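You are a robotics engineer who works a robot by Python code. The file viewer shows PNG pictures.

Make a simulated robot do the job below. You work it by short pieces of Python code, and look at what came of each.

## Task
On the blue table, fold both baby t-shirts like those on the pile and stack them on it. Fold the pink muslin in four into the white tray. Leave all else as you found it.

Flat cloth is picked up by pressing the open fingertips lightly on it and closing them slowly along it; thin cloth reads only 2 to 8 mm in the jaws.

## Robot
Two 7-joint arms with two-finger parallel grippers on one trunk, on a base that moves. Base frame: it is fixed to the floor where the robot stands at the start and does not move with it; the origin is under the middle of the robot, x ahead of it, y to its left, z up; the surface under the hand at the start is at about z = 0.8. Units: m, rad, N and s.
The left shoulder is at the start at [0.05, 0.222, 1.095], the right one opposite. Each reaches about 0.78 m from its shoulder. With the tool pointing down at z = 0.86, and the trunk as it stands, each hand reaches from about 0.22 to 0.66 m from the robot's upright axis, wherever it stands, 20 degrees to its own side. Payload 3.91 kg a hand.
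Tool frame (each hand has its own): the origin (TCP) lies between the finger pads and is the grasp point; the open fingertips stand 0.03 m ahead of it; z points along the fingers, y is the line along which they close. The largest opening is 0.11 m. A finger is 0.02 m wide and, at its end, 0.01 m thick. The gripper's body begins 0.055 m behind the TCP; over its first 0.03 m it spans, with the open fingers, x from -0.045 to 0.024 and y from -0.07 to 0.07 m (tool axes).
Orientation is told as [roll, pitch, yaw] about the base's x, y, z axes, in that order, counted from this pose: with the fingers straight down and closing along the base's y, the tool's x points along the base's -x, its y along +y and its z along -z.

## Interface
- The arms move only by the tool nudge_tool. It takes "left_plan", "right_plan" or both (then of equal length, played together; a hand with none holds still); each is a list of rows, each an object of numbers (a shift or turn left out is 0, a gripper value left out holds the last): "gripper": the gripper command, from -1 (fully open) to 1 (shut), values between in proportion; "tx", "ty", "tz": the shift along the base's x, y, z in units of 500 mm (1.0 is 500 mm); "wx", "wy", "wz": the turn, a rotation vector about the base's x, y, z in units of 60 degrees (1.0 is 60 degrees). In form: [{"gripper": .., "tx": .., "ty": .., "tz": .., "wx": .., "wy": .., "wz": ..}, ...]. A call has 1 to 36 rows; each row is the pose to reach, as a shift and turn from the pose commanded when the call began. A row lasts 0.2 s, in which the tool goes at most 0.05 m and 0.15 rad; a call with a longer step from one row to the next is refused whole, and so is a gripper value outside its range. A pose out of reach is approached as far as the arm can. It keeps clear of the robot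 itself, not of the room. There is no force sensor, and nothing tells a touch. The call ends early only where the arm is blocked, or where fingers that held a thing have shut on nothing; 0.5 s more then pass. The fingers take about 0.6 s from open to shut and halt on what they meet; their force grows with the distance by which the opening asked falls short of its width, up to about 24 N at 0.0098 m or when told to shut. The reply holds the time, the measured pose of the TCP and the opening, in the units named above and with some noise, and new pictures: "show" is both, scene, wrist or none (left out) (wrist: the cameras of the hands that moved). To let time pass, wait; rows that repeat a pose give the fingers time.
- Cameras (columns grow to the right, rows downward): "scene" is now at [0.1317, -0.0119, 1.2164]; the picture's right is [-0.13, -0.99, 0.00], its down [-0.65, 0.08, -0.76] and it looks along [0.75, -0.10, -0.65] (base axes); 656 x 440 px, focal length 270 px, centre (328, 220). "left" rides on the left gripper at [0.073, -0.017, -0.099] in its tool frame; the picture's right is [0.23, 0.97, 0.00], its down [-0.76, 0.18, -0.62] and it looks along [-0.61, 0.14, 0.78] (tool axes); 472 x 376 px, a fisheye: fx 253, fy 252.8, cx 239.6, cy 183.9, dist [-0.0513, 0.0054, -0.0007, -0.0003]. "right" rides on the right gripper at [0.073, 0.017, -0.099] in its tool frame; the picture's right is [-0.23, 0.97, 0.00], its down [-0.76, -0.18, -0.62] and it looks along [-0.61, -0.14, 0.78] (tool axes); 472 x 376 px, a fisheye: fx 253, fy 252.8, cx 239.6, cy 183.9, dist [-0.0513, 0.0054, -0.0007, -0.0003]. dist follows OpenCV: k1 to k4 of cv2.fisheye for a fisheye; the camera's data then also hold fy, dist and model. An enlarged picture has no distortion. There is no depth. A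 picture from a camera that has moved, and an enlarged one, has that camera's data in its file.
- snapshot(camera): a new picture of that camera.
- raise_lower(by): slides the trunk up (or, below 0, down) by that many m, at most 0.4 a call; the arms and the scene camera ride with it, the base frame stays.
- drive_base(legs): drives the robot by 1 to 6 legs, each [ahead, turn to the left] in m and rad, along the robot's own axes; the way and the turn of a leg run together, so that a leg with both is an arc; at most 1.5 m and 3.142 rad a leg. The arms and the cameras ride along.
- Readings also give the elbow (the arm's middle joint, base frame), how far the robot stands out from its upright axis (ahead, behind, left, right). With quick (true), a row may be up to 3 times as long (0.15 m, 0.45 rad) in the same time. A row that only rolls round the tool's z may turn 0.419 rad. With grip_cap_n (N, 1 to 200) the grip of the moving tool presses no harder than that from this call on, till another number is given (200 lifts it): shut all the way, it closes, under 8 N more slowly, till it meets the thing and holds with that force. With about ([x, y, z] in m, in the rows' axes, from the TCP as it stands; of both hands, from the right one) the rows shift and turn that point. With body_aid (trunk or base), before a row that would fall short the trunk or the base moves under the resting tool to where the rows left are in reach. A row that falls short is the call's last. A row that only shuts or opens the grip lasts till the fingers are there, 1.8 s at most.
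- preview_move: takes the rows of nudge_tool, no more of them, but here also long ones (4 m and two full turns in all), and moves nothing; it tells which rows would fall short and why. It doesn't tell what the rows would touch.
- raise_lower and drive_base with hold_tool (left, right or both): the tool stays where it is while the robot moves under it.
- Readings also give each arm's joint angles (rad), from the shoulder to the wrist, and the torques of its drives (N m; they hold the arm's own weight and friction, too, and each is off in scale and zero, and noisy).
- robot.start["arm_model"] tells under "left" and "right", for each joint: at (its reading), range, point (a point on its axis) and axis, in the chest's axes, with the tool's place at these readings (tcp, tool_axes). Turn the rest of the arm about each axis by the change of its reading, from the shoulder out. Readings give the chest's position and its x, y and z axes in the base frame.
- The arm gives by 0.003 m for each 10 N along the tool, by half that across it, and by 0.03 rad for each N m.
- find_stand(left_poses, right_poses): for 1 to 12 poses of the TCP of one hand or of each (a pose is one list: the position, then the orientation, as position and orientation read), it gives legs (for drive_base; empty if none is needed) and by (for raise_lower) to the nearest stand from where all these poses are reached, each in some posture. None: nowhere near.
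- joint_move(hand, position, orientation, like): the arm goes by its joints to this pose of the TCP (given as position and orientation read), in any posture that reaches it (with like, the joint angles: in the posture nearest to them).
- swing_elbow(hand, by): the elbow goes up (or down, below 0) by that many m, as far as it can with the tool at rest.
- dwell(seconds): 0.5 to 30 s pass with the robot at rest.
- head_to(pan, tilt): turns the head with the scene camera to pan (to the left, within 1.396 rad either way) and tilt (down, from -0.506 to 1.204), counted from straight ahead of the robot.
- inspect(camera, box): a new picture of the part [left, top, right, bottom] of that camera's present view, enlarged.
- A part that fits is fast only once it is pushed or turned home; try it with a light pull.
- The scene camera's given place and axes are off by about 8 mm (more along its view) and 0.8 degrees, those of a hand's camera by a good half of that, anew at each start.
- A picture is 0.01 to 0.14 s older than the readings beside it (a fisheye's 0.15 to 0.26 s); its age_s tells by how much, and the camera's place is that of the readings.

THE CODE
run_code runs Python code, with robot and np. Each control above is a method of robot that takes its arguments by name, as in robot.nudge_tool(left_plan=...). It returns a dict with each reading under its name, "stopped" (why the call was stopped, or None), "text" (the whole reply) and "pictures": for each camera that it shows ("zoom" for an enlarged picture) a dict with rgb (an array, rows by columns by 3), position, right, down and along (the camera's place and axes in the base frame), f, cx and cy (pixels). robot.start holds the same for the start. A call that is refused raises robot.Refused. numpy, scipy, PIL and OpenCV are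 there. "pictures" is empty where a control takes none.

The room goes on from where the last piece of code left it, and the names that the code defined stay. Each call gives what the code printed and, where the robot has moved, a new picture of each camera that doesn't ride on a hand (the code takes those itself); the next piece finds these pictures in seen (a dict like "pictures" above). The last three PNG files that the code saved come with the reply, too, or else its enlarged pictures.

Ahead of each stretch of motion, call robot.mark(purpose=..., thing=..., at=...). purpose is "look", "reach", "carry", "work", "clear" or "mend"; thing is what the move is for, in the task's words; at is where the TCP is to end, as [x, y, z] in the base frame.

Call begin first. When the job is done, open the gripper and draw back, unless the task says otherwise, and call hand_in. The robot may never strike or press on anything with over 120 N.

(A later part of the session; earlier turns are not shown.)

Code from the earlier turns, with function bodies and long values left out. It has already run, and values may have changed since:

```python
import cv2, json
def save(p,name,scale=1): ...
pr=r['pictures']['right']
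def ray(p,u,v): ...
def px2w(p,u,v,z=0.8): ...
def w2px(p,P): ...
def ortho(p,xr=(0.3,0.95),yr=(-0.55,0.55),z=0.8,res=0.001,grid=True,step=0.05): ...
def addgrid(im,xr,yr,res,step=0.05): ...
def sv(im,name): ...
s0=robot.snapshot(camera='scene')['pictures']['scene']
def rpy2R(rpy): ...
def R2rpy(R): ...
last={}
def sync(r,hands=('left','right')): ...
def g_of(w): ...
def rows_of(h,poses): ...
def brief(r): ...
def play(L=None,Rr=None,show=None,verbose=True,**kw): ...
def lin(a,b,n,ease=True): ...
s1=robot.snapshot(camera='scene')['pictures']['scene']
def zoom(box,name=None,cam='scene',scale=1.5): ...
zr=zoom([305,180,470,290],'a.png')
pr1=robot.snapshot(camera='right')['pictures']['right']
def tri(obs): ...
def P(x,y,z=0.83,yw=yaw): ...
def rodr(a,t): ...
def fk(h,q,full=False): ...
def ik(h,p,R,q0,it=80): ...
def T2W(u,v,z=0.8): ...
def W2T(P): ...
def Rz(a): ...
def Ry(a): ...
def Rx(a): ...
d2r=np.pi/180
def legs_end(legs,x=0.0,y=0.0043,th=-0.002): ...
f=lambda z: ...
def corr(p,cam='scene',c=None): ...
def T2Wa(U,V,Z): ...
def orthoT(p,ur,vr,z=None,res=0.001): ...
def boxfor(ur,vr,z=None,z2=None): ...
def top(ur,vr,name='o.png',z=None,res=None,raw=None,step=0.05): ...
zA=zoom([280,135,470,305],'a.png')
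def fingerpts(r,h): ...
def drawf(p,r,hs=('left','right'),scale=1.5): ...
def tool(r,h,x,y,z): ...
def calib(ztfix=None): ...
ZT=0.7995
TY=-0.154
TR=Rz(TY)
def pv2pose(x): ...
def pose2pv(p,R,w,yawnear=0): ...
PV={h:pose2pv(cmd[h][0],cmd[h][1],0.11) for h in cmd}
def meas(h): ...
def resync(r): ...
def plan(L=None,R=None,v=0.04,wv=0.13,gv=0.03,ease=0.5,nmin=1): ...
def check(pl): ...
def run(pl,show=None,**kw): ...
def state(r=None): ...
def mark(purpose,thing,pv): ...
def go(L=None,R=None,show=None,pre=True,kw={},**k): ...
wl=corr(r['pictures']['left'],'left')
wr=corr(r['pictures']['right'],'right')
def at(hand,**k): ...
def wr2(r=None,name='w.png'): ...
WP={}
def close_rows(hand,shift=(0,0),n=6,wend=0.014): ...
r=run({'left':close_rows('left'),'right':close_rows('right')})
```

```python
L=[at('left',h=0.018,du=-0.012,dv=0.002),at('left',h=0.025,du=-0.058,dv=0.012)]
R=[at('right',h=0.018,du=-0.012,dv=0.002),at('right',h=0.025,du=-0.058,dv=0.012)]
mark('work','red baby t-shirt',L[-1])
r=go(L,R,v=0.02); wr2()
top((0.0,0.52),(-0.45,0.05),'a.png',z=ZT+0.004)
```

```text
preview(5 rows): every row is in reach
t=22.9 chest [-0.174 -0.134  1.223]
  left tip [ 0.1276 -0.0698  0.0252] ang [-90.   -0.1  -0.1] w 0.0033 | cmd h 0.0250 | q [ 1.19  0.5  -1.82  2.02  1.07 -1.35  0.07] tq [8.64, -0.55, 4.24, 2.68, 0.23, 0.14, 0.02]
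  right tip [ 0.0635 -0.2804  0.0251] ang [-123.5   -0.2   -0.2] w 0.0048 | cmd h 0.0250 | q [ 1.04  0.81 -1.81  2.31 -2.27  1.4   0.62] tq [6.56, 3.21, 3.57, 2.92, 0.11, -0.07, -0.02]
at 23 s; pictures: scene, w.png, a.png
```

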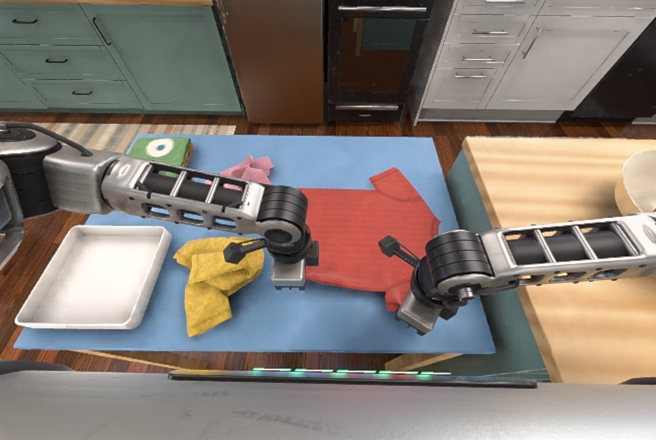

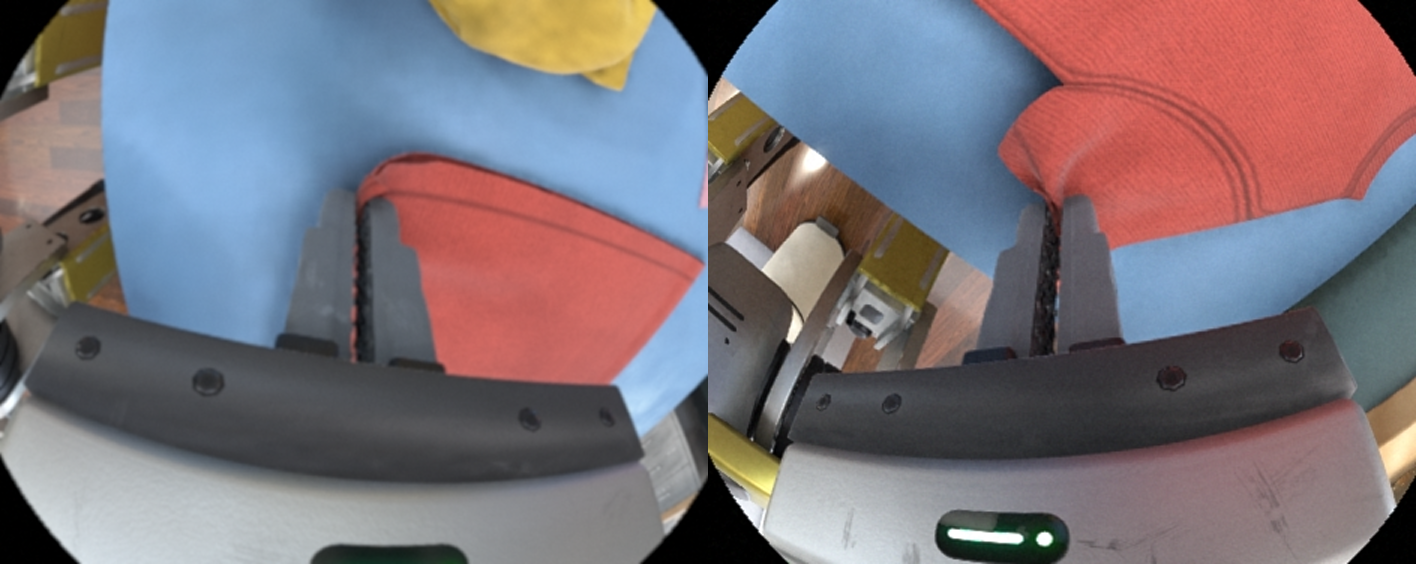

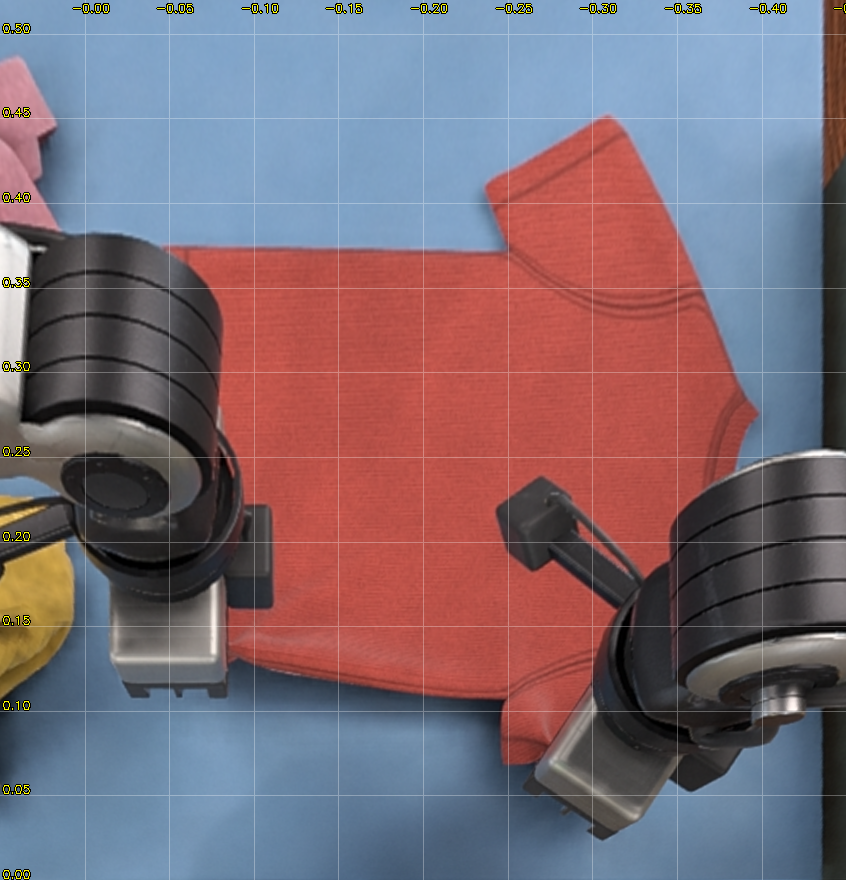

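```python
L=[[0.137,-0.070,0.038,-90,-4,0,0],[0.160,-0.070,0.046,-90,-14,0,0],[0.184,-0.070,0.038,-90,-24,0,0],[0.199,-0.070,0.021,-90,-30,0,0]]
R=[[0.098,-0.284,0.070,-110,-3,-2,0],[0.157,-0.288,0.090,-90,-12,-7,0],[0.218,-0.290,0.070,-70,-20,-13,0],[0.256,-0.290,0.025,-57,-25,-16,0]]
mark('work','red baby t-shirt',R[-1])
r=go(L,R,v=0.025); wr2()
top((0.0,0.52),(-0.45,0.05),'a.png',z=ZT+0.006)
```

```text
preview(12 rows): every row is in reach
t=25.8 chest [-0.174 -0.134  1.224]
  left tip [ 0.1984 -0.0701  0.0215] ang [-89.9 -30.    0.1] w 0.0030 | cmd h 0.0210 | q [ 1.16  0.28 -1.66  1.21  1.7  -1.56 -0.64] tq [11.69, -1.78, 3.98, 1.7, 0.39, -0.19, 0.01]
  right tip [ 0.2558 -0.2896  0.0251] ang [-57.2 -24.9 -16.1] w 0.0044 | cmd h 0.0250 | q [ 1.25  0.23 -1.76  1.   -1.59  1.69 -1.35] tq [10.86, -0.05, 3.45, 0.63, 0.14, 0.53, -0.03]
at 26 s; pictures: scene, w.png, a.png
```

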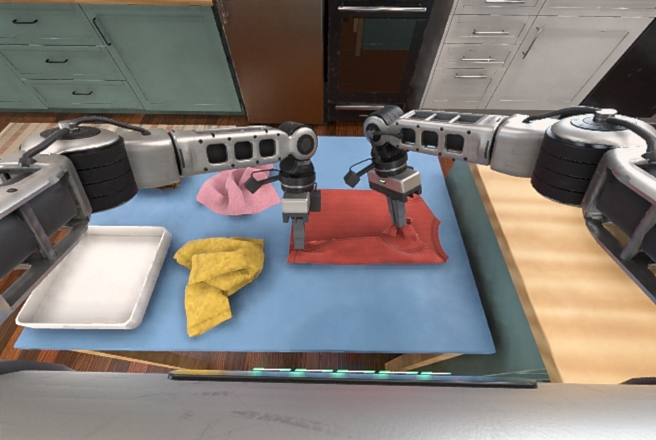

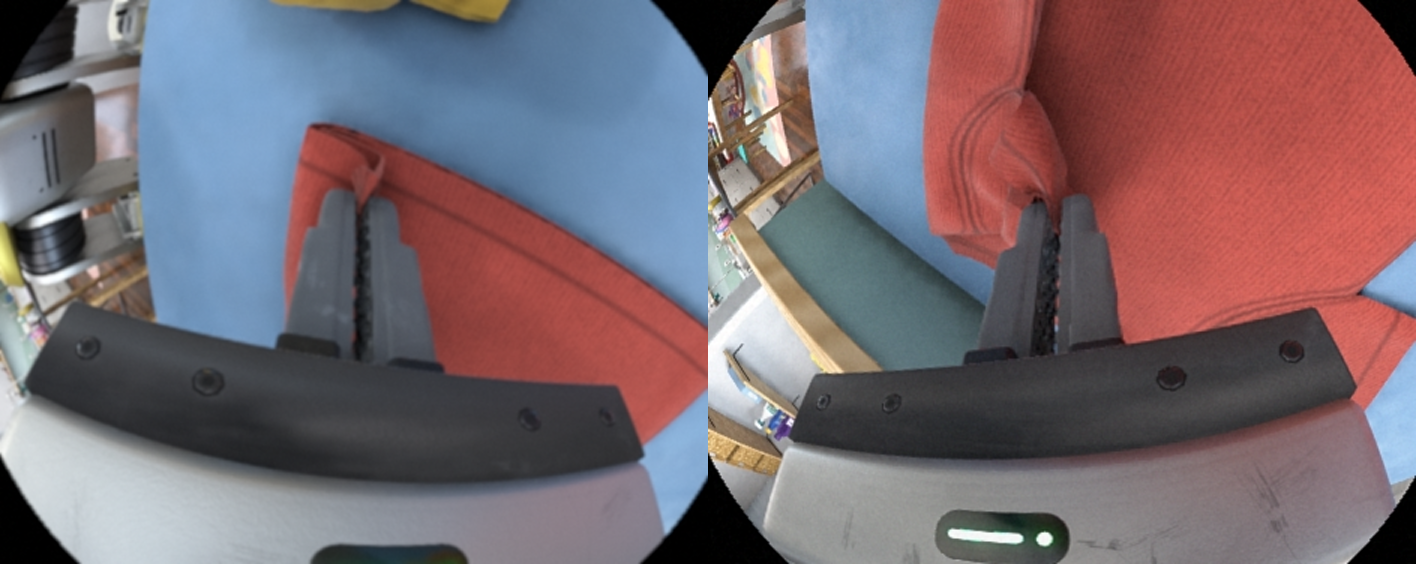

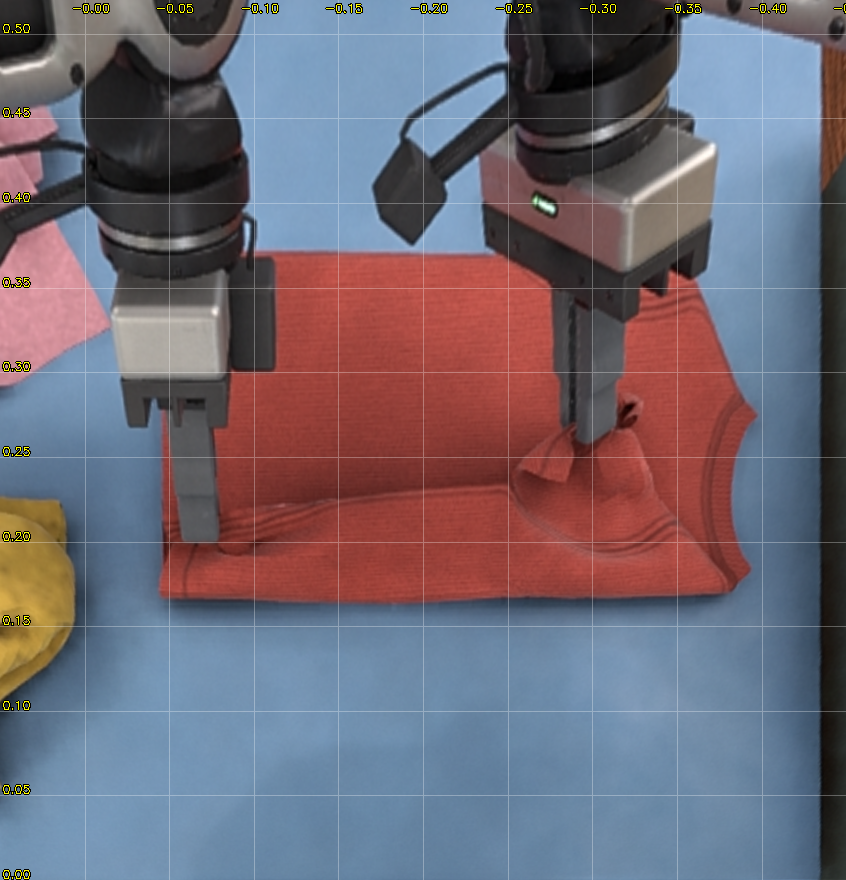

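```python
L=[at('left',w=0.022,du=0.004),at('left',w=0.03,du=0.022,h=0.026),at('left',w=0.04,du=0.05,h=0.06,a=-20)]
R=[at('right',w=0.022,du=0.002),at('right',w=0.03,du=0.018,dv=0.012,h=0.028),at('right',w=0.04,du=0.04,dv=0.022,h=0.065,a=-15,b=-8)]
mark('clear','red baby t-shirt',R[-1])
r=go(L,R,v=0.02,gv=0.014); wr2()
top((0.0,0.52),(-0.45,0.05),'a.png',z=ZT+0.006)
```

```text
preview(6 rows): every row is in reach
t=27.6 chest [-0.174 -0.134  1.223]
  left tip [ 0.2489 -0.0706  0.0604] ang [-90.1 -19.9  -0.1] w 0.0389 | cmd h 0.0600 | q [ 1.28  0.3  -1.65  1.25  1.65 -1.52 -0.61] tq [12.45, -0.87, 4.67, 1.21, 0.43, -0.2, 0.03]
  right tip [ 0.296  -0.2679  0.0656] ang [-57.2 -15.1  -7.9] w 0.0392 | cmd h 0.0650 | q [ 1.34  0.31 -1.69  1.13 -1.6   1.59 -1.31] tq [11.08, 0.8, 4.37, 0.6, 0.19, 0.19, -0.01]
at 28 s; pictures: scene, w.png, a.png
```

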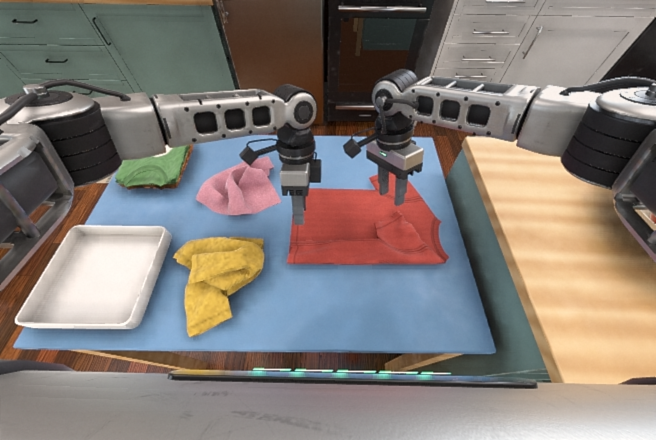

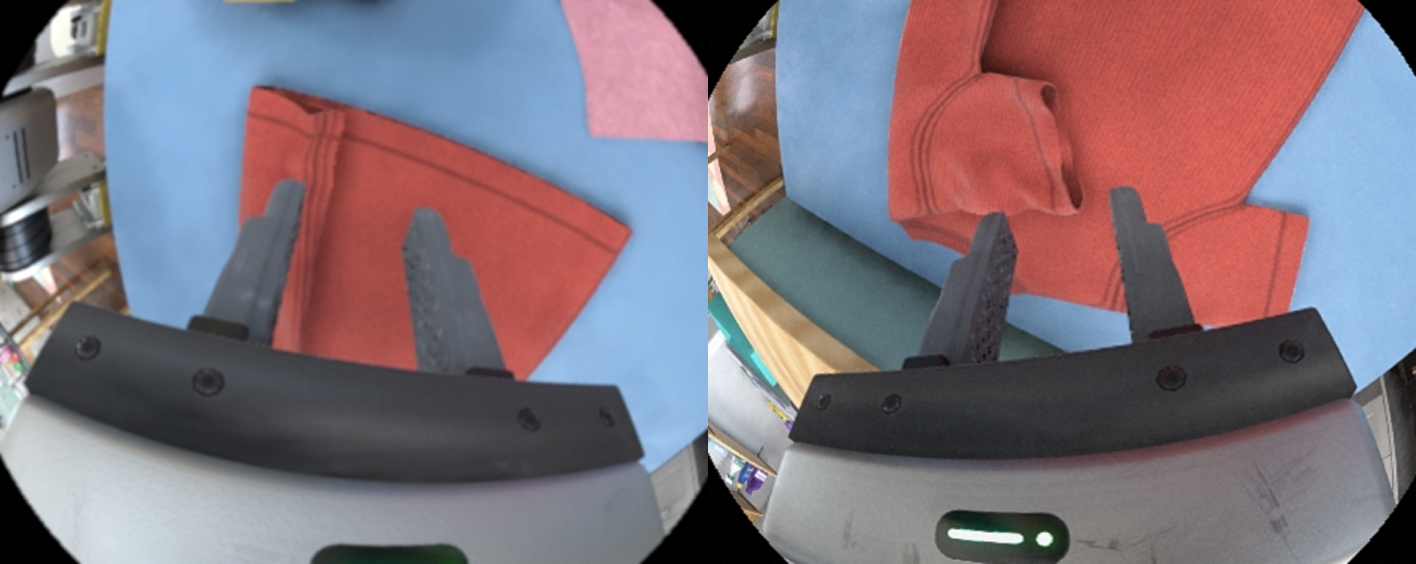

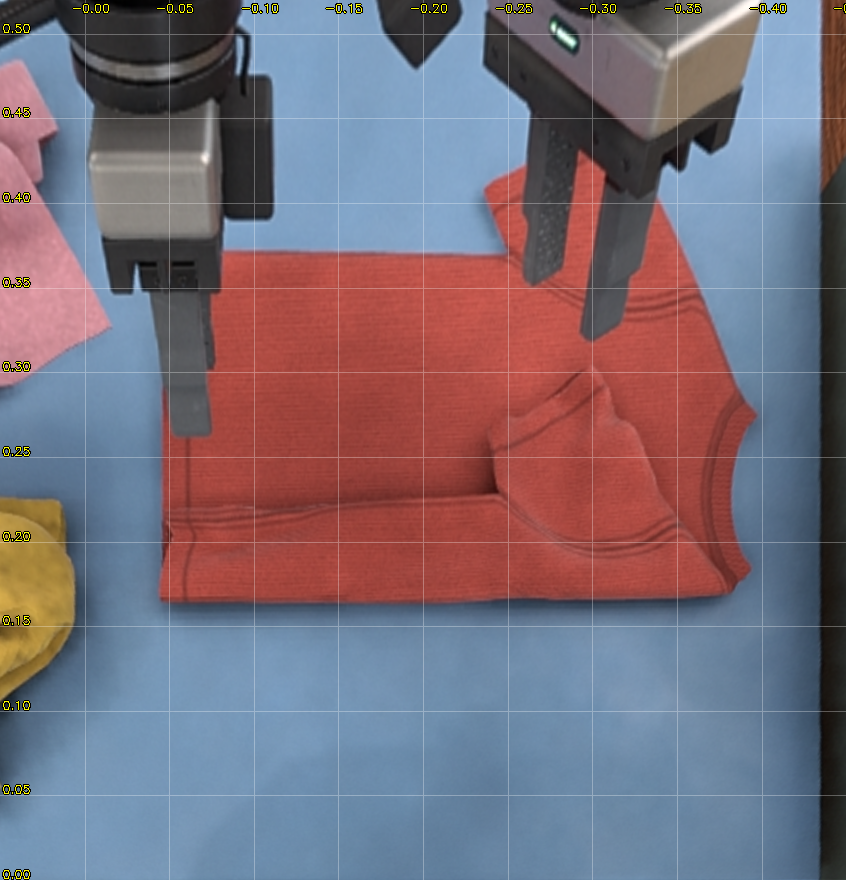

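```python
nR=np.array([0.864,0.504]); c=np.array([0.432,-0.276])-0.007*nR
gl=np.array([0.365,-0.069,0.0,-90,0,0,0.04]); gr=np.array([c[0],c[1],0.0,-59.7,0,0,0.04])
def up(x,dh,**k):
    y=np.array(x,float); y[2]+=dh; names=['u','v','h','yaw','a','b','w']
    for key,val in k.items():
        if key in names: y[names.index(key)]=val
        else: y[names.index(key[1:])]+=val
    return y
pl=plan(L=[up(gl,0.04,du=-0.015),up(gl,0.012)],R=[up(gr,0.04,du=-0.015),up(gr,0.012)],v=0.035)
check(pl)
print(robot.preview_move(right_plan=rows_of('right',[pv2pose(gr)]))['text'])
```

```text
preview(6 rows): right hand would fall short: row 6 (row 6: the arm is stretched; short by 0.005 m and 0.0 rad; the last pose is in reach with the trunk moved by -0.05 m; with body_aid the robot looks for a place from which the rows are in reach)
right hand would fall short: row 1 (row 1: the arm is stretched; short by 0.012 m and 0.017 rad; the last pose is in reach with the trunk moved by -0.05 m; with body_aid the robot looks for a place from which the rows are in reach)
at 28 s; pictures: scene
```

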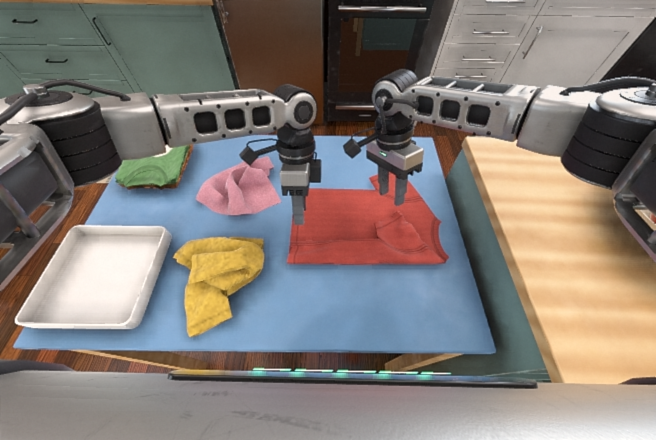

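```python
mark('reach','red baby t-shirt',gr)
r=robot.raise_lower(by=-0.08,hold_tool='both'); resync(r); state(r)
pl=plan(L=[up(gl,0.04,du=-0.015),up(gl,0.012)],R=[up(gr,0.04,du=-0.015),up(gr,0.012)],v=0.035,ease=0.4)
for h,g in (('left',gl),('right',gr)): pl[h]=np.vstack([pl[h],up(g,0.005),g])
if check(pl): r=run(pl); wr2()
```

```text
t=29.3 chest [-0.174 -0.134  1.143]
  left tip [ 0.2491 -0.0703  0.0609] ang [-90.1 -20.   -0.1] w 0.0389 | cmd h 0.0609 | q [ 1.42  0.35 -1.6   1.37  1.75 -1.64 -0.54] tq [13.64, -0.16, 4.84, 1.25, 0.46, -0.13, 0.05]
  right tip [ 0.2963 -0.2682  0.0654] ang [-57.1 -15.2  -8. ] w 0.0392 | cmd h 0.0654 | q [ 1.48  0.36 -1.65  1.24 -1.5   1.71 -1.26] tq [11.54, 1.29, 4.66, 0.25, 0.21, 0.28, 0.02]
preview(8 rows): every row is in reach
t=31.3 chest [-0.175 -0.134  1.143]
  left tip [ 0.3652 -0.0685  0.0026] ang [-90.1  -0.3   0.2] w 0.0392 | cmd h -0.0000 | q [ 1.36  0.22 -1.63  1.04  1.44 -1.38 -0.72] tq [11.53, -1.11, 3.21, 0.41, -0.03, 0.19, 0.06]
  right tip [ 0.4259 -0.2793  0.0027] ang [-59.7   0.3  -0.3] w 0.0392 | cmd h -0.0000 | q [ 1.37  0.14 -1.62  0.6  -1.63  1.36 -1.65] tq [10.52, 0.22, 2.12, 0.07, 0.09, -0.08, -0.02]
at 31 s; pictures: scene, w.png
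```

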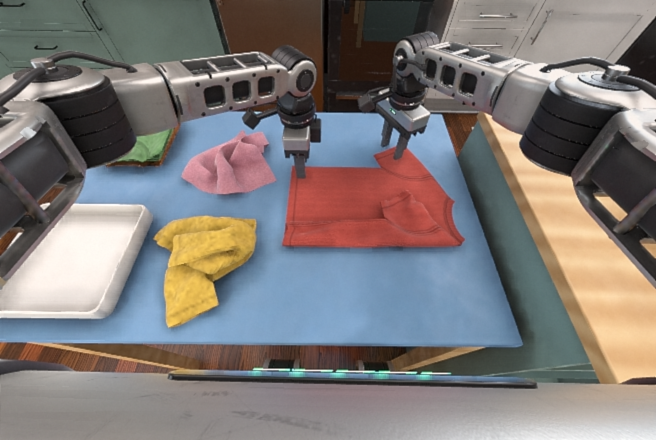

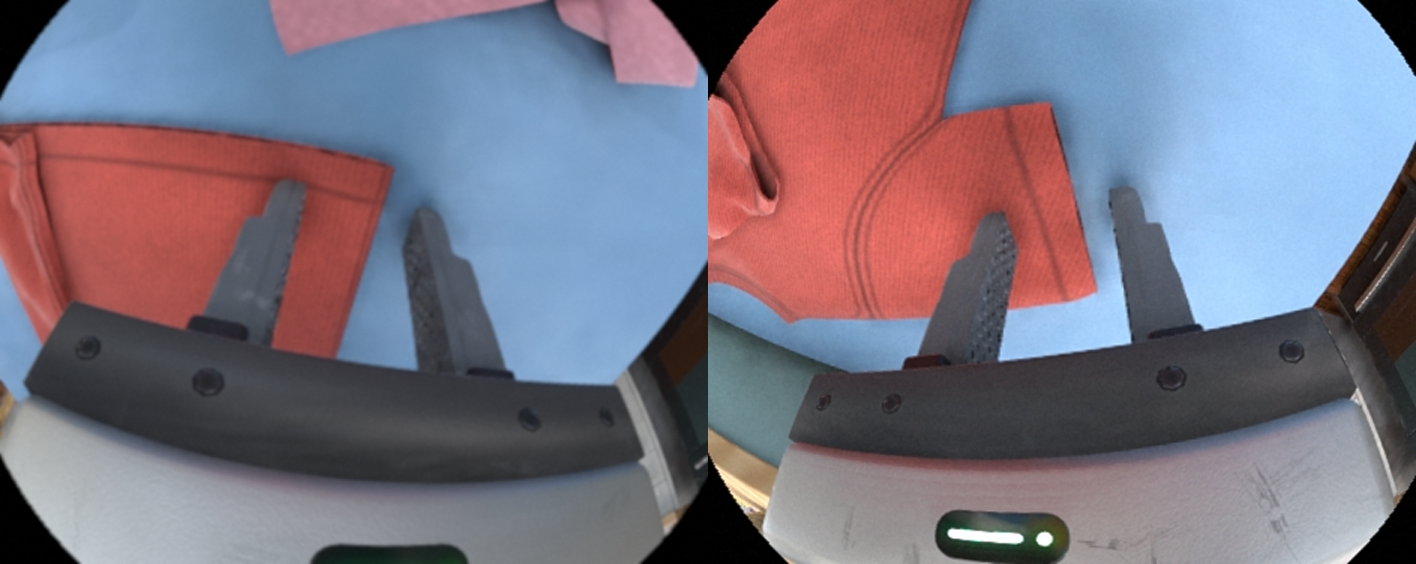

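```python
mark('work','red baby t-shirt',[0.24,-0.29,0.028,-120,25,-15,0])
r=run({'left':close_rows('left',(-0.017,0)),'right':close_rows('right',-0.017*nR)}); wr2()
if last['left_width']>0.002 and last['right_width']>0.002:
    L=[[0.343,-0.069,0.022,-90,4,0,0],[0.322,-0.069,0.038,-90,14,0,0],[0.299,-0.069,0.035,-90,24,0,0],[0.284,-0.069,0.021,-90,30,0,0]]
    R=[[0.390,-0.288,0.045,-68,3,-2,0],[0.328,-0.289,0.080,-90,12,-7,0],[0.272,-0.290,0.066,-108,20,-12,0],[0.238,-0.290,0.028,-120,25,-15,0]]
    r=go(L,R,v=0.025); wr2(name='w2.png')
    top((0.0,0.52),(-0.45,0.05),'a.png',z=ZT+0.006)
```

```text
t=33.4 chest [-0.175 -0.134  1.144]
  left tip [ 0.3487 -0.0695  0.0029] ang [-90.    0.1  -0.2] w 0.0052 | cmd h -0.0000 | q [ 1.37  0.27 -1.66  1.17  1.44 -1.36 -0.64] tq [10.94, -0.28, 3.14, 1.46, 0.26, -0.15, 0.08]
  right tip [ 0.4118 -0.2873  0.0028] ang [-59.5   0.4   0.1] w 0.0030 | cmd h -0.0000 | q [ 1.37  0.25 -1.62  0.79 -1.64  1.35 -1.56] tq [9.88, 1.46, 2.4, 0.01, -0.07, 0.27, -0.02]
preview(12 rows): every row is in reach
t=36.7 chest [-0.174 -0.134  1.143]
  left tip [ 0.2835 -0.0686  0.0203] ang [-90.1  29.9  -0. ] w 0.0033 | cmd h 0.0210 | q [ 1.39  0.49 -1.84  1.96  0.74 -1.33  0.1 ] tq [10.76, -0.3, 5.23, 1.52, -0.35, 0.01, 0.01]
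  right tip [ 0.238  -0.2893  0.0282] ang [-119.9   24.9  -15. ] w 0.0030 | cmd h 0.0280 | q [ 1.35  0.61 -1.79  2.11 -2.35  1.63  0.52] tq [8.19, 0.75, 4.63, 1.21, -0.25, 0.29, 0.06]
at 37 s; pictures: scene, w.png, w2.png, a.png
```

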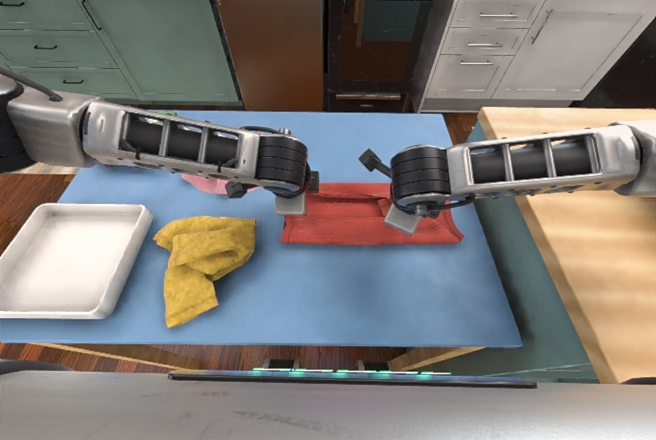

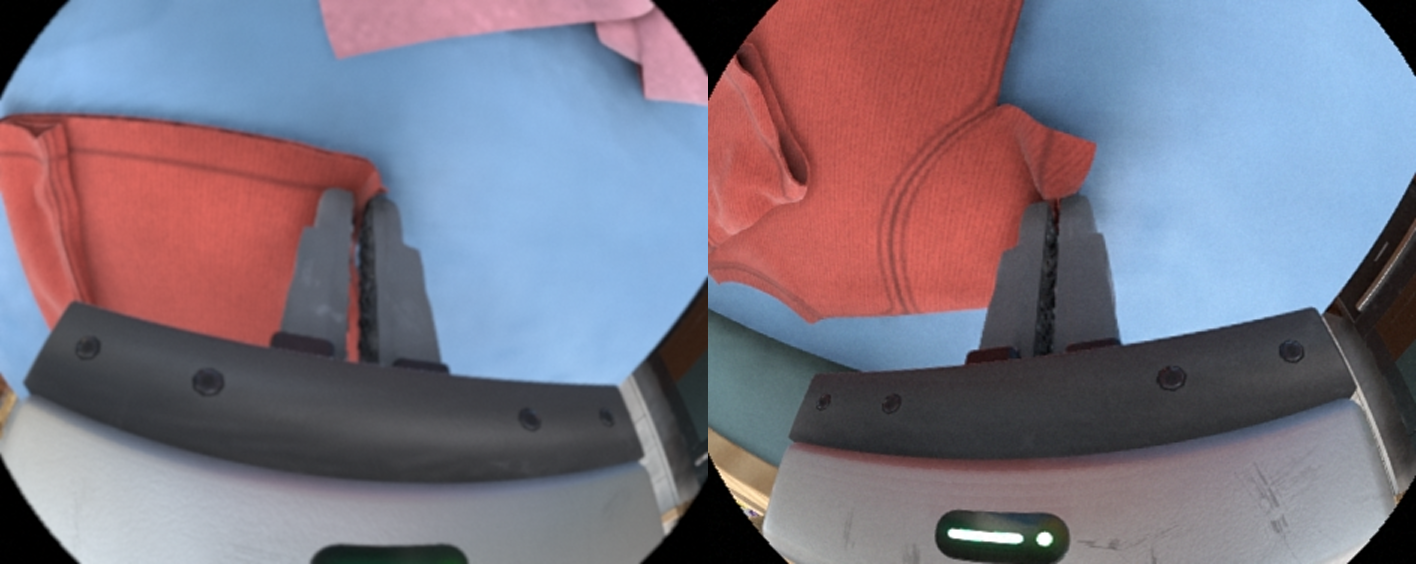

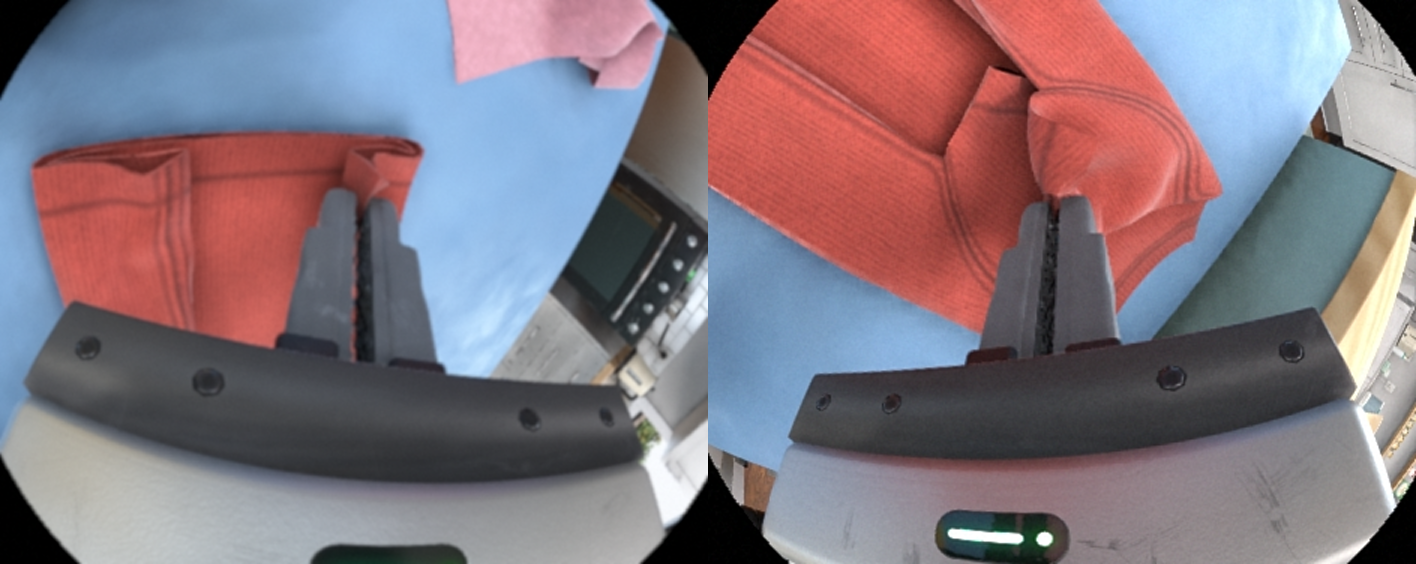

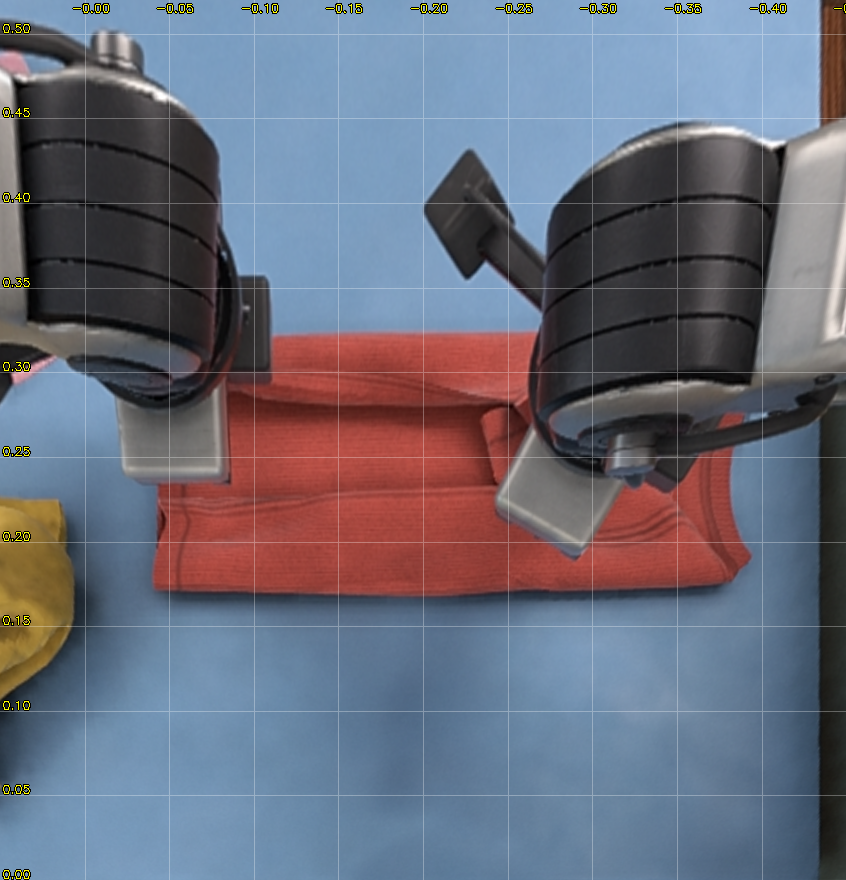

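```python
L=[at('left',w=0.022,du=-0.004),at('left',w=0.03,du=-0.024,h=0.027),at('left',w=0.04,du=-0.04,dv=0.02,h=0.06,a=20),at('left',w=0.045,du=-0.02,dv=0.07,h=0.10,a=5,yaw=-115)]
R=[at('right',w=0.022,du=-0.002),at('right',w=0.03,du=-0.02,dv=0.012,h=0.031),at('right',w=0.04,du=-0.05,dv=0.025,h=0.06,a=15,b=-8),at('right',w=0.045,du=-0.11,dv=0.03,h=0.10,a=5,b=0,yaw=-100)]
mark('clear','red baby t-shirt',R[-1])
r=go(L,R,v=0.028,gv=0.014); wr2()
top((0.05,0.45),(-0.47,0.03),'a.png',z=ZT+0.006)
c=tri([(corr(s1),537,333),(corr(pr1,'right'),386/2,263/2),(corr(pr,'right'),72/2,251/2),(corr(s0),583,288)]); print(W2T(c[0]),c[1])
c=tri([(corr(zr),880/1.5,-3/1.5),(corr(zA),848/1.5,9/1.5)]); print(W2T(c[0]),c[1])
```

```text
preview(10 rows): every row is in reach
t=39.2 chest [-0.174 -0.134  1.141]
  left tip [0.2639 0.0011 0.1   ] ang [-114.8    5.1    0.1] w 0.0455 | cmd h 0.1000 | q [ 1.6   0.7  -1.68  1.88  1.48 -1.44 -0.8 ] tq [11.51, -0.96, 5.0, 0.63, -0.1, 0.05, 0.09]
  right tip [ 0.1272 -0.2601  0.0999] ang [-99.6   5.   -0. ] w 0.0440 | cmd h 0.1000 | q [ 1.44  0.75 -1.54  2.38 -1.76  1.61  0.21] tq [7.67, 1.48, 4.08, 0.66, -0.1, 0.0, 0.04]
[-0.0607209  -0.45881209  0.88707431] [array([ 1.2, -0.3]), array([1.3, 1.8]), array([-1.2,  1.3]), array([-0.9,  3.1])]
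[ 0.4816333  -0.47702175  0.87967316] [array([ 4.5, -1.7]), array([-4. ,  1.3])]
at 39 s; pictures: scene, w.png, a.png
```

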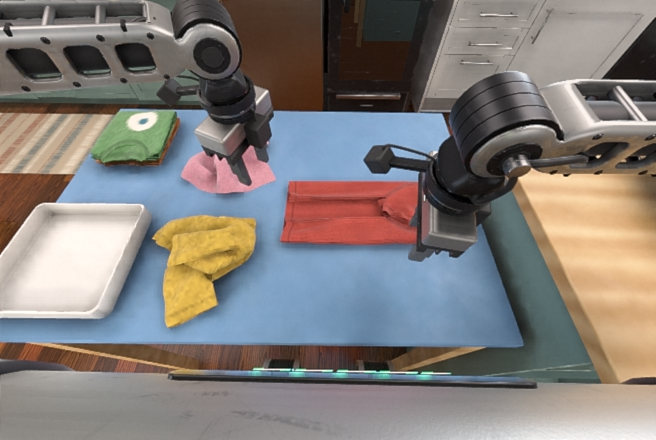

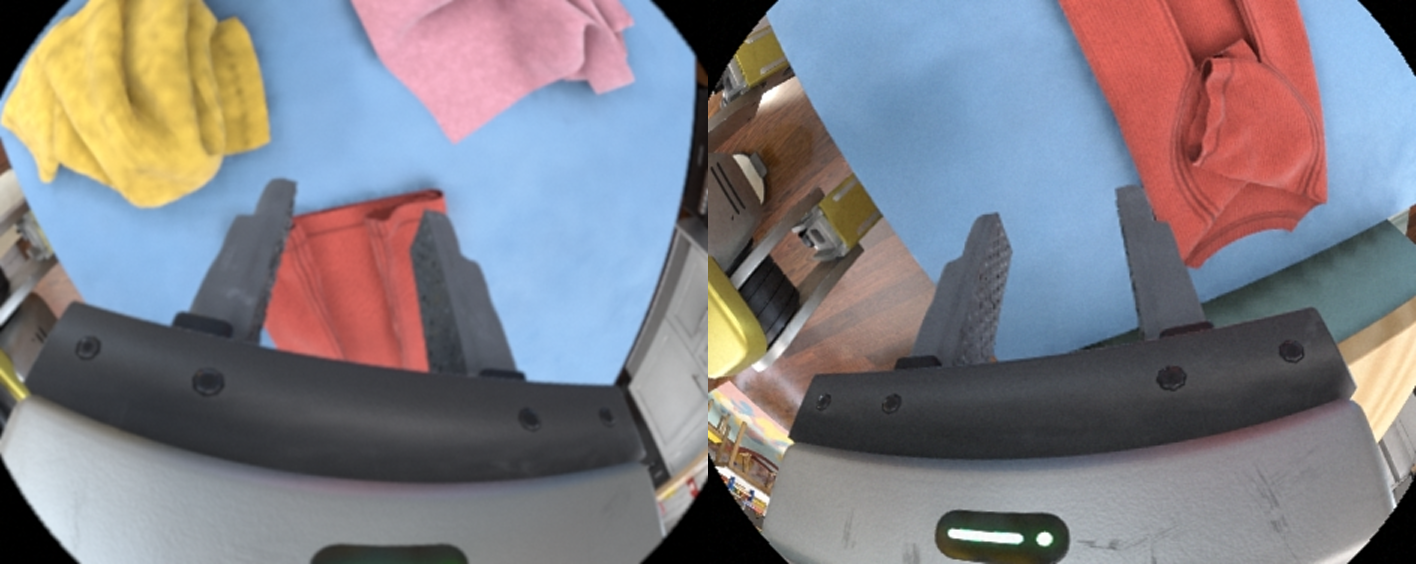

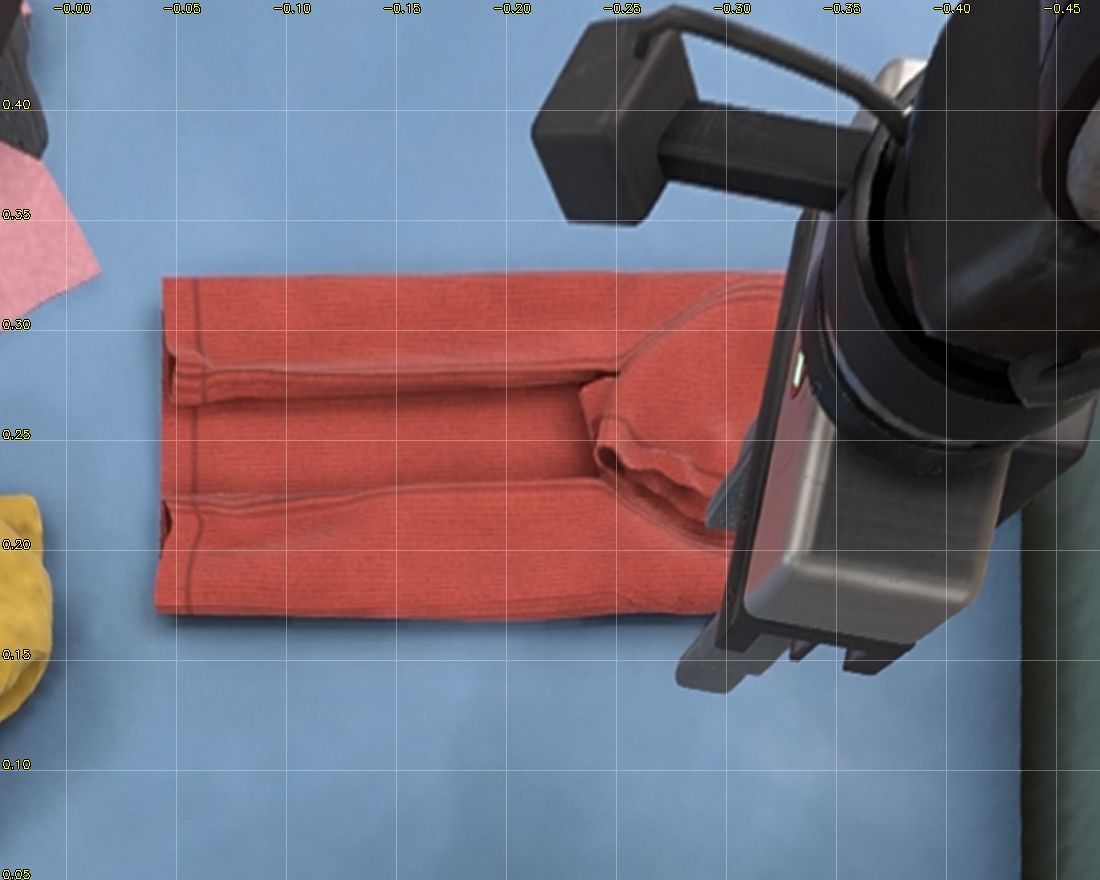

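```python
zb=zoom([0,0,170,330],'a.png',cam='right',scale=1.6)
a=orthoT(WP['right'],(-0.55,0.2),(-0.65,0.35),z=0.1,res=0.0015); sv(addgrid(a,(-0.55,0.2),(-0.65,0.35),0.0015,0.1),'b.png')
def chest_ik(hand,pv,base,cz,q0=None):
    p,R,_=pv2pose(np.array(pv,float)); Rb=TR@Rz(base[2]*d2r); o=T2W(base[0],base[1],cz)
    q,e=ik(hand,Rb.T@(p-o),Rb.T@R,last[hand+'_joint angles'] if q0 is None else q0,it=150); return q,e
def seq(hand,pvs,base,cz,q0=None):
    q=q0; out=[]
    for pv in pvs:
        q,e=chest_ik(hand,pv,base,cz,q); out.append('%s e%.3f'%(np.round(q,1),e))
    print(hand,base,*out,sep='\n   '); return q
for th in (0,-15):
    seq('left',[[0.31,-0.06,0,-180,-8,0,0],[0.31,-0.2,0.1,-180,-8,0,0],[0.31,-0.375,0,-180,-8,0,0]],(-0.174,-0.134,th),1.14)
q=seq('right',[[0.187,-0.06,0,0,8,0,0],[0.187,-0.375,0,0,8,0,0]],(-0.174,-0.134,-15),1.14)
seq('right',[[0.25,-0.1,0.25,45,20,0,0],[0.4,0.26,0.25,90,40,8,0],[0.52,0.26,0.2,90,50,8,0],[0.375,0.26,0.05,90,30,8,0],[0.375,0.26,0.05,90,0,8,0]],(-0.174,0.06,25),1.14,q)
```

```text
left
   (-0.174, -0.134, 0)
   [ 1.4  0.3 -1.7  1.2  1.6 -1.4 -2.2] e0.000
   [ 1.6 -0.1 -1.6  0.9  1.7 -1.6 -2.1] e0.000
   [ 1.2 -0.4 -1.5  0.6  1.3 -1.3 -2. ] e0.094
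left
   (-0.174, -0.134, -15)
   [ 1.4  0.7 -1.8  1.6  1.6 -1.3 -2. ] e0.000
   [ 1.6  0.3 -1.6  1.3  1.7 -1.5 -1.9] e0.000
   [ 1.3 -0.4 -1.8  0.1  1.8 -1.4 -2.3] e0.029
right
   (-0.174, -0.134, -15)
   [ 1.4 -0.3 -1.8  1.4 -1.9  1.3 -1.6] e0.000
   [ 1.5  0.7 -2.   2.  -1.9  1.1 -2.1] e0.000
right
   (-0.174, 0.06, 25)
   [ 2.3  1.5 -1.7  2.4 -1.5  1.8 -2.6] e0.000
   [ 2.1  0.2 -2.1  1.5 -1.7  1.1 -3. ] e0.000
   [ 2.  -0.  -2.5  1.1 -1.7  0.8 -3. ] e0.002
   [ 1.9 -0.  -2.5  1.4 -1.7  0.7 -2.7] e0.000
   [ 1.7  0.4 -1.9  1.3 -1.7  1.1 -3. ] e0.131
at 39 s; pictures: a.png, b.png
```

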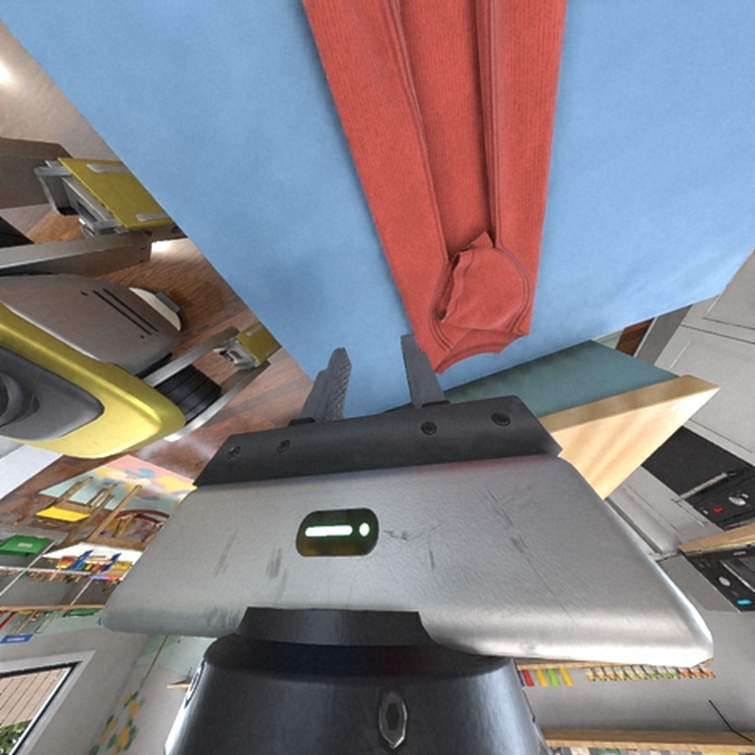

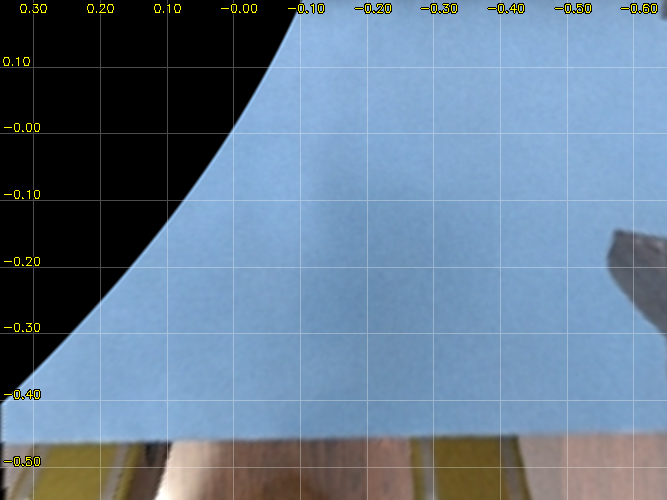

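```python
def baseT(r=None):
    r=r or last; c=W2T(r['chest position']); ax=np.array(r['chest axes'])
    R_=ax if True else ax.T
    return c[0],c[1],(r['robot x, y, heading'][2]-TY)/d2r
print(baseT())
def fs(Ls,Rs):
    f=lambda pv:[float(c) for c in np.r_[pv2pose(np.array(pv,float))[0],R2rpy(pv2pose(np.array(pv,float))[1])]]
    a={}
    if Ls: a['left_poses']=[f(q) for q in Ls]
    if Rs: a['right_poses']=[f(q) for q in Rs]
    r=robot.find_stand(**a)
    if r['legs'] is None: print('none'); return
    b=baseT(); e=legs_end(r['legs'],b[0],b[1],b[2]*d2r); print(r['legs'],r['by'],'-> u,v,th',np.round([e[0],e[1],e[2]/d2r],3))
fs([[0.31,-0.06,0,-180,-6,0,0],[0.31,-0.375,0,-160,-6,0,0]],[[0.187,-0.06,0,0,8,0,0],[0.187,-0.375,0,-20,8,0,0]])
fs([[0.31,-0.06,0,-180,0,0,0],[0.31,-0.36,0,-160,0,0,0]],[[0.187,-0.06,0,0,8,0,0],[0.187,-0.375,0,-20,8,0,0]])
fs([[0.52,0.38,0.2,-70,45,-6,0],[0.375,0.38,0.05,-70,30,-6,0]],[[0.52,0.26,0.2,70,45,8,0],[0.375,0.26,0.05,70,30,8,0]])
for th in (-15,-20,-25,-30):
  for cz in (1.14,1.08):
    seq('left',[[0.31,-0.375,0,-160,-3,0,0]],(-0.174,-0.134,th),cz)
```

```text
(np.float64(-0.17434576232832835), np.float64(-0.134432269167696), -1.0313240312354812)
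none
none
[[0.0, 0.983], [1.0817, 0.0], [0.0, -2.553]] -0.1 -> u,v,th [  0.442   0.755 -90.986]
left
   (-0.174, -0.134, -15)
   [ 1.3 -0.4 -1.6  0.4  1.4 -1.4 -1.7] e0.015
left
   (-0.174, -0.134, -15)
   [ 1.4 -0.4 -1.6  0.4  1.5 -1.5 -1.7] e0.009
left
   (-0.174, -0.134, -20)
   [ 1.4 -0.3 -1.7  0.4  1.6 -1.4 -1.8] e0.000
left
   (-0.174, -0.134, -20)
   [ 1.5 -0.2 -1.7  0.6  1.6 -1.5 -1.7] e0.000
left
   (-0.174, -0.134, -25)
   [ 1.4 -0.1 -1.7  0.7  1.6 -1.4 -1.6] e0.000
left
   (-0.174, -0.134, -25)
   [ 1.5 -0.  -1.7  0.8  1.6 -1.5 -1.5] e0.000
left
   (-0.174, -0.134, -30)
   [ 1.4  0.1 -1.7  0.9  1.6 -1.4 -1.5] e0.000
left
   (-0.174, -0.134, -30)
   [ 1.5  0.1 -1.7  1.   1.6 -1.5 -1.4] e0.000
at 39 s; pictures: scene
```

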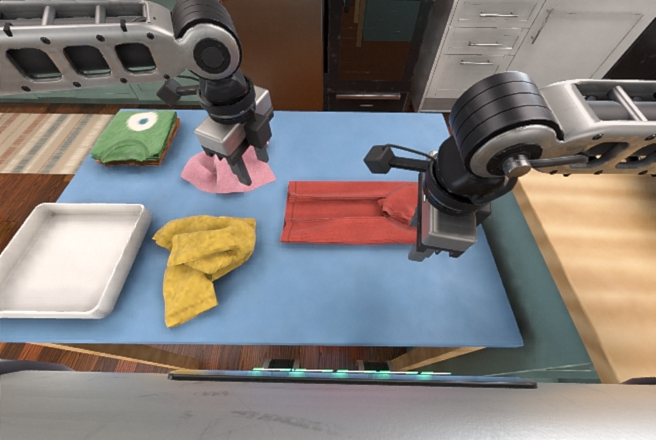

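```python
def probe(du,dv,dth,rad=0.53,verbose=False):
    b=baseT(); th0=b[2]*d2r
    o=np.array(b[:2])+Rz(th0)[:2,:2]@[du,dv]; th=th0+dth*d2r; M=Rz(th)[:2,:2]
    Ls=[];Rs=[]
    for ang in (-25,30,100):
        for s,lst in ((1,Ls),(-1,Rs)):
            p=o+M@(np.array([0.05,0.222*s])+rad*np.array([np.cos(ang*d2r),s*np.sin(ang*d2r)]))
            lst.append([p[0],p[1],0.14,th/d2r+s*ang,0,0,0])
    f=lambda pv:[float(c) for c in np.r_[pv2pose(np.array(pv,float))[0],R2rpy(pv2pose(np.array(pv,float))[1])]]
    r=robot.find_stand(left_poses=[f(q) for q in Ls],right_poses=[f(q) for q in Rs])
    if r['legs'] is None: print((du,dv,dth),'none'); return
    e=legs_end(r['legs'],0,0,0); print((du,dv,dth),'->',np.round([e[0],e[1],e[2]/d2r],3),r['by'])
for rad in (0.50,0.53,0.55,0.57): probe(0,0,0,rad)
for a in [(0,0,-15),(0,0,-30),(0,0,-45),(0,0,15),(0,0,30),(0,0,45),(0,0.15,0),(0,0.225,0),(0,0.3,0),(0,0.375,0),(0,0.225,15),(0,0.225,30),(0,0.3,15),(0,-0.075,0),(0,-0.075,-15)]: probe(*a,rad=0.545)
```

```text
(0, 0, 0) -> [0. 0. 0.] 0.0
(0, 0, 0) -> [0. 0. 0.] 0.0
(0, 0, 0) -> [0. 0. 0.] 0.0
(0, 0, 0) none
(0, 0, -15) none
(0, 0, -30) none
(0, 0, -45) none
(0, 0, 15) none
(0, 0, 30) none
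(0, 0, 45) none
(0, 0.15, 0) -> [0.   0.15 0.  ] 0.0
(0, 0.225, 0) -> [0.    0.225 0.   ] 0.0
(0, 0.3, 0) none
(0, 0.375, 0) none
(0, 0.225, 15) none
(0, 0.225, 30) none
(0, 0.3, 15) none
(0, -0.075, 0) none
(0, -0.075, -15) none
at 39 s; pictures: scene
```

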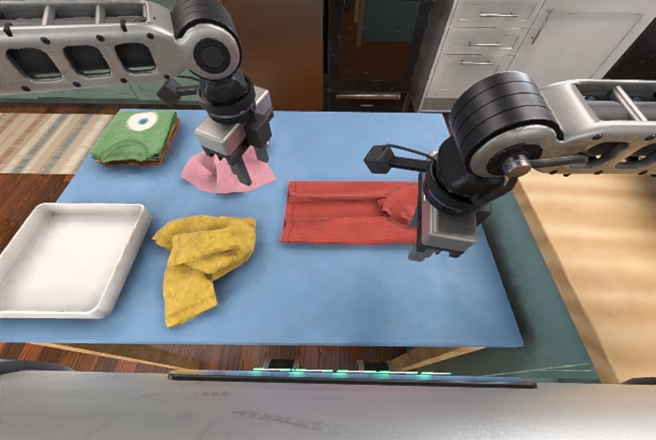

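```python
for a in [(-0.225,0,15),(-0.225,0,-15),(-0.225,0,30),(-0.15,0,-30),(-0.075,0,-15),(-0.075,0,-30),(-0.075,0,15),(-0.075,0,30),(-0.075,0,45),(0,0.075,-15),(0,0.075,15),(0,0.075,-30),(0,0.075,30),(0,0.15,15),(0,0.15,30),(-0.075,0.3,0),(-0.075,0.225,15),(-0.075,0.225,30),(-0.075,0.375,0),(-0.075,-0.075,0),(0.075,0.15,0)]: probe(*a,rad=0.535)
```

```text
(-0.225, 0, 15) -> [-0.225  0.    15.011] 0.0
(-0.225, 0, -15) -> [ -0.225   0.    -15.011] 0.0
(-0.225, 0, 30) -> [-0.225  0.    30.023] 0.0
(-0.15, 0, -30) -> [ -0.15    0.    -30.023] 0.0
(-0.075, 0, -15) -> [ -0.075   0.    -15.011] 0.0
(-0.075, 0, -30) -> [ -0.075   0.    -30.023] 0.0
(-0.075, 0, 15) -> [-0.075  0.    15.011] 0.0
(-0.075, 0, 30) -> [-0.075  0.    30.023] 0.0
(-0.075, 0, 45) none
(0, 0.075, -15) -> [  0.      0.075 -15.011] -0.1
(0, 0.075, 15) -> [ 0.     0.075 15.011] -0.1
(0, 0.075, -30) none
(0, 0.075, 30) none
(0, 0.15, 15) -> [ 0.     0.15  15.011] -0.1
(0, 0.15, 30) none
(-0.075, 0.3, 0) -> [-0.075  0.3    0.   ] 0.0
(-0.075, 0.225, 15) -> [-0.075  0.225 14.954] 0.0
(-0.075, 0.225, 30) -> [-0.075  0.225 29.966] 0.0
(-0.075, 0.375, 0) none
(-0.075, -0.075, 0) -> [-0.075 -0.075  0.   ] 0.0
(0.075, 0.15, 0) none
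at 39 s; pictures: scene
```

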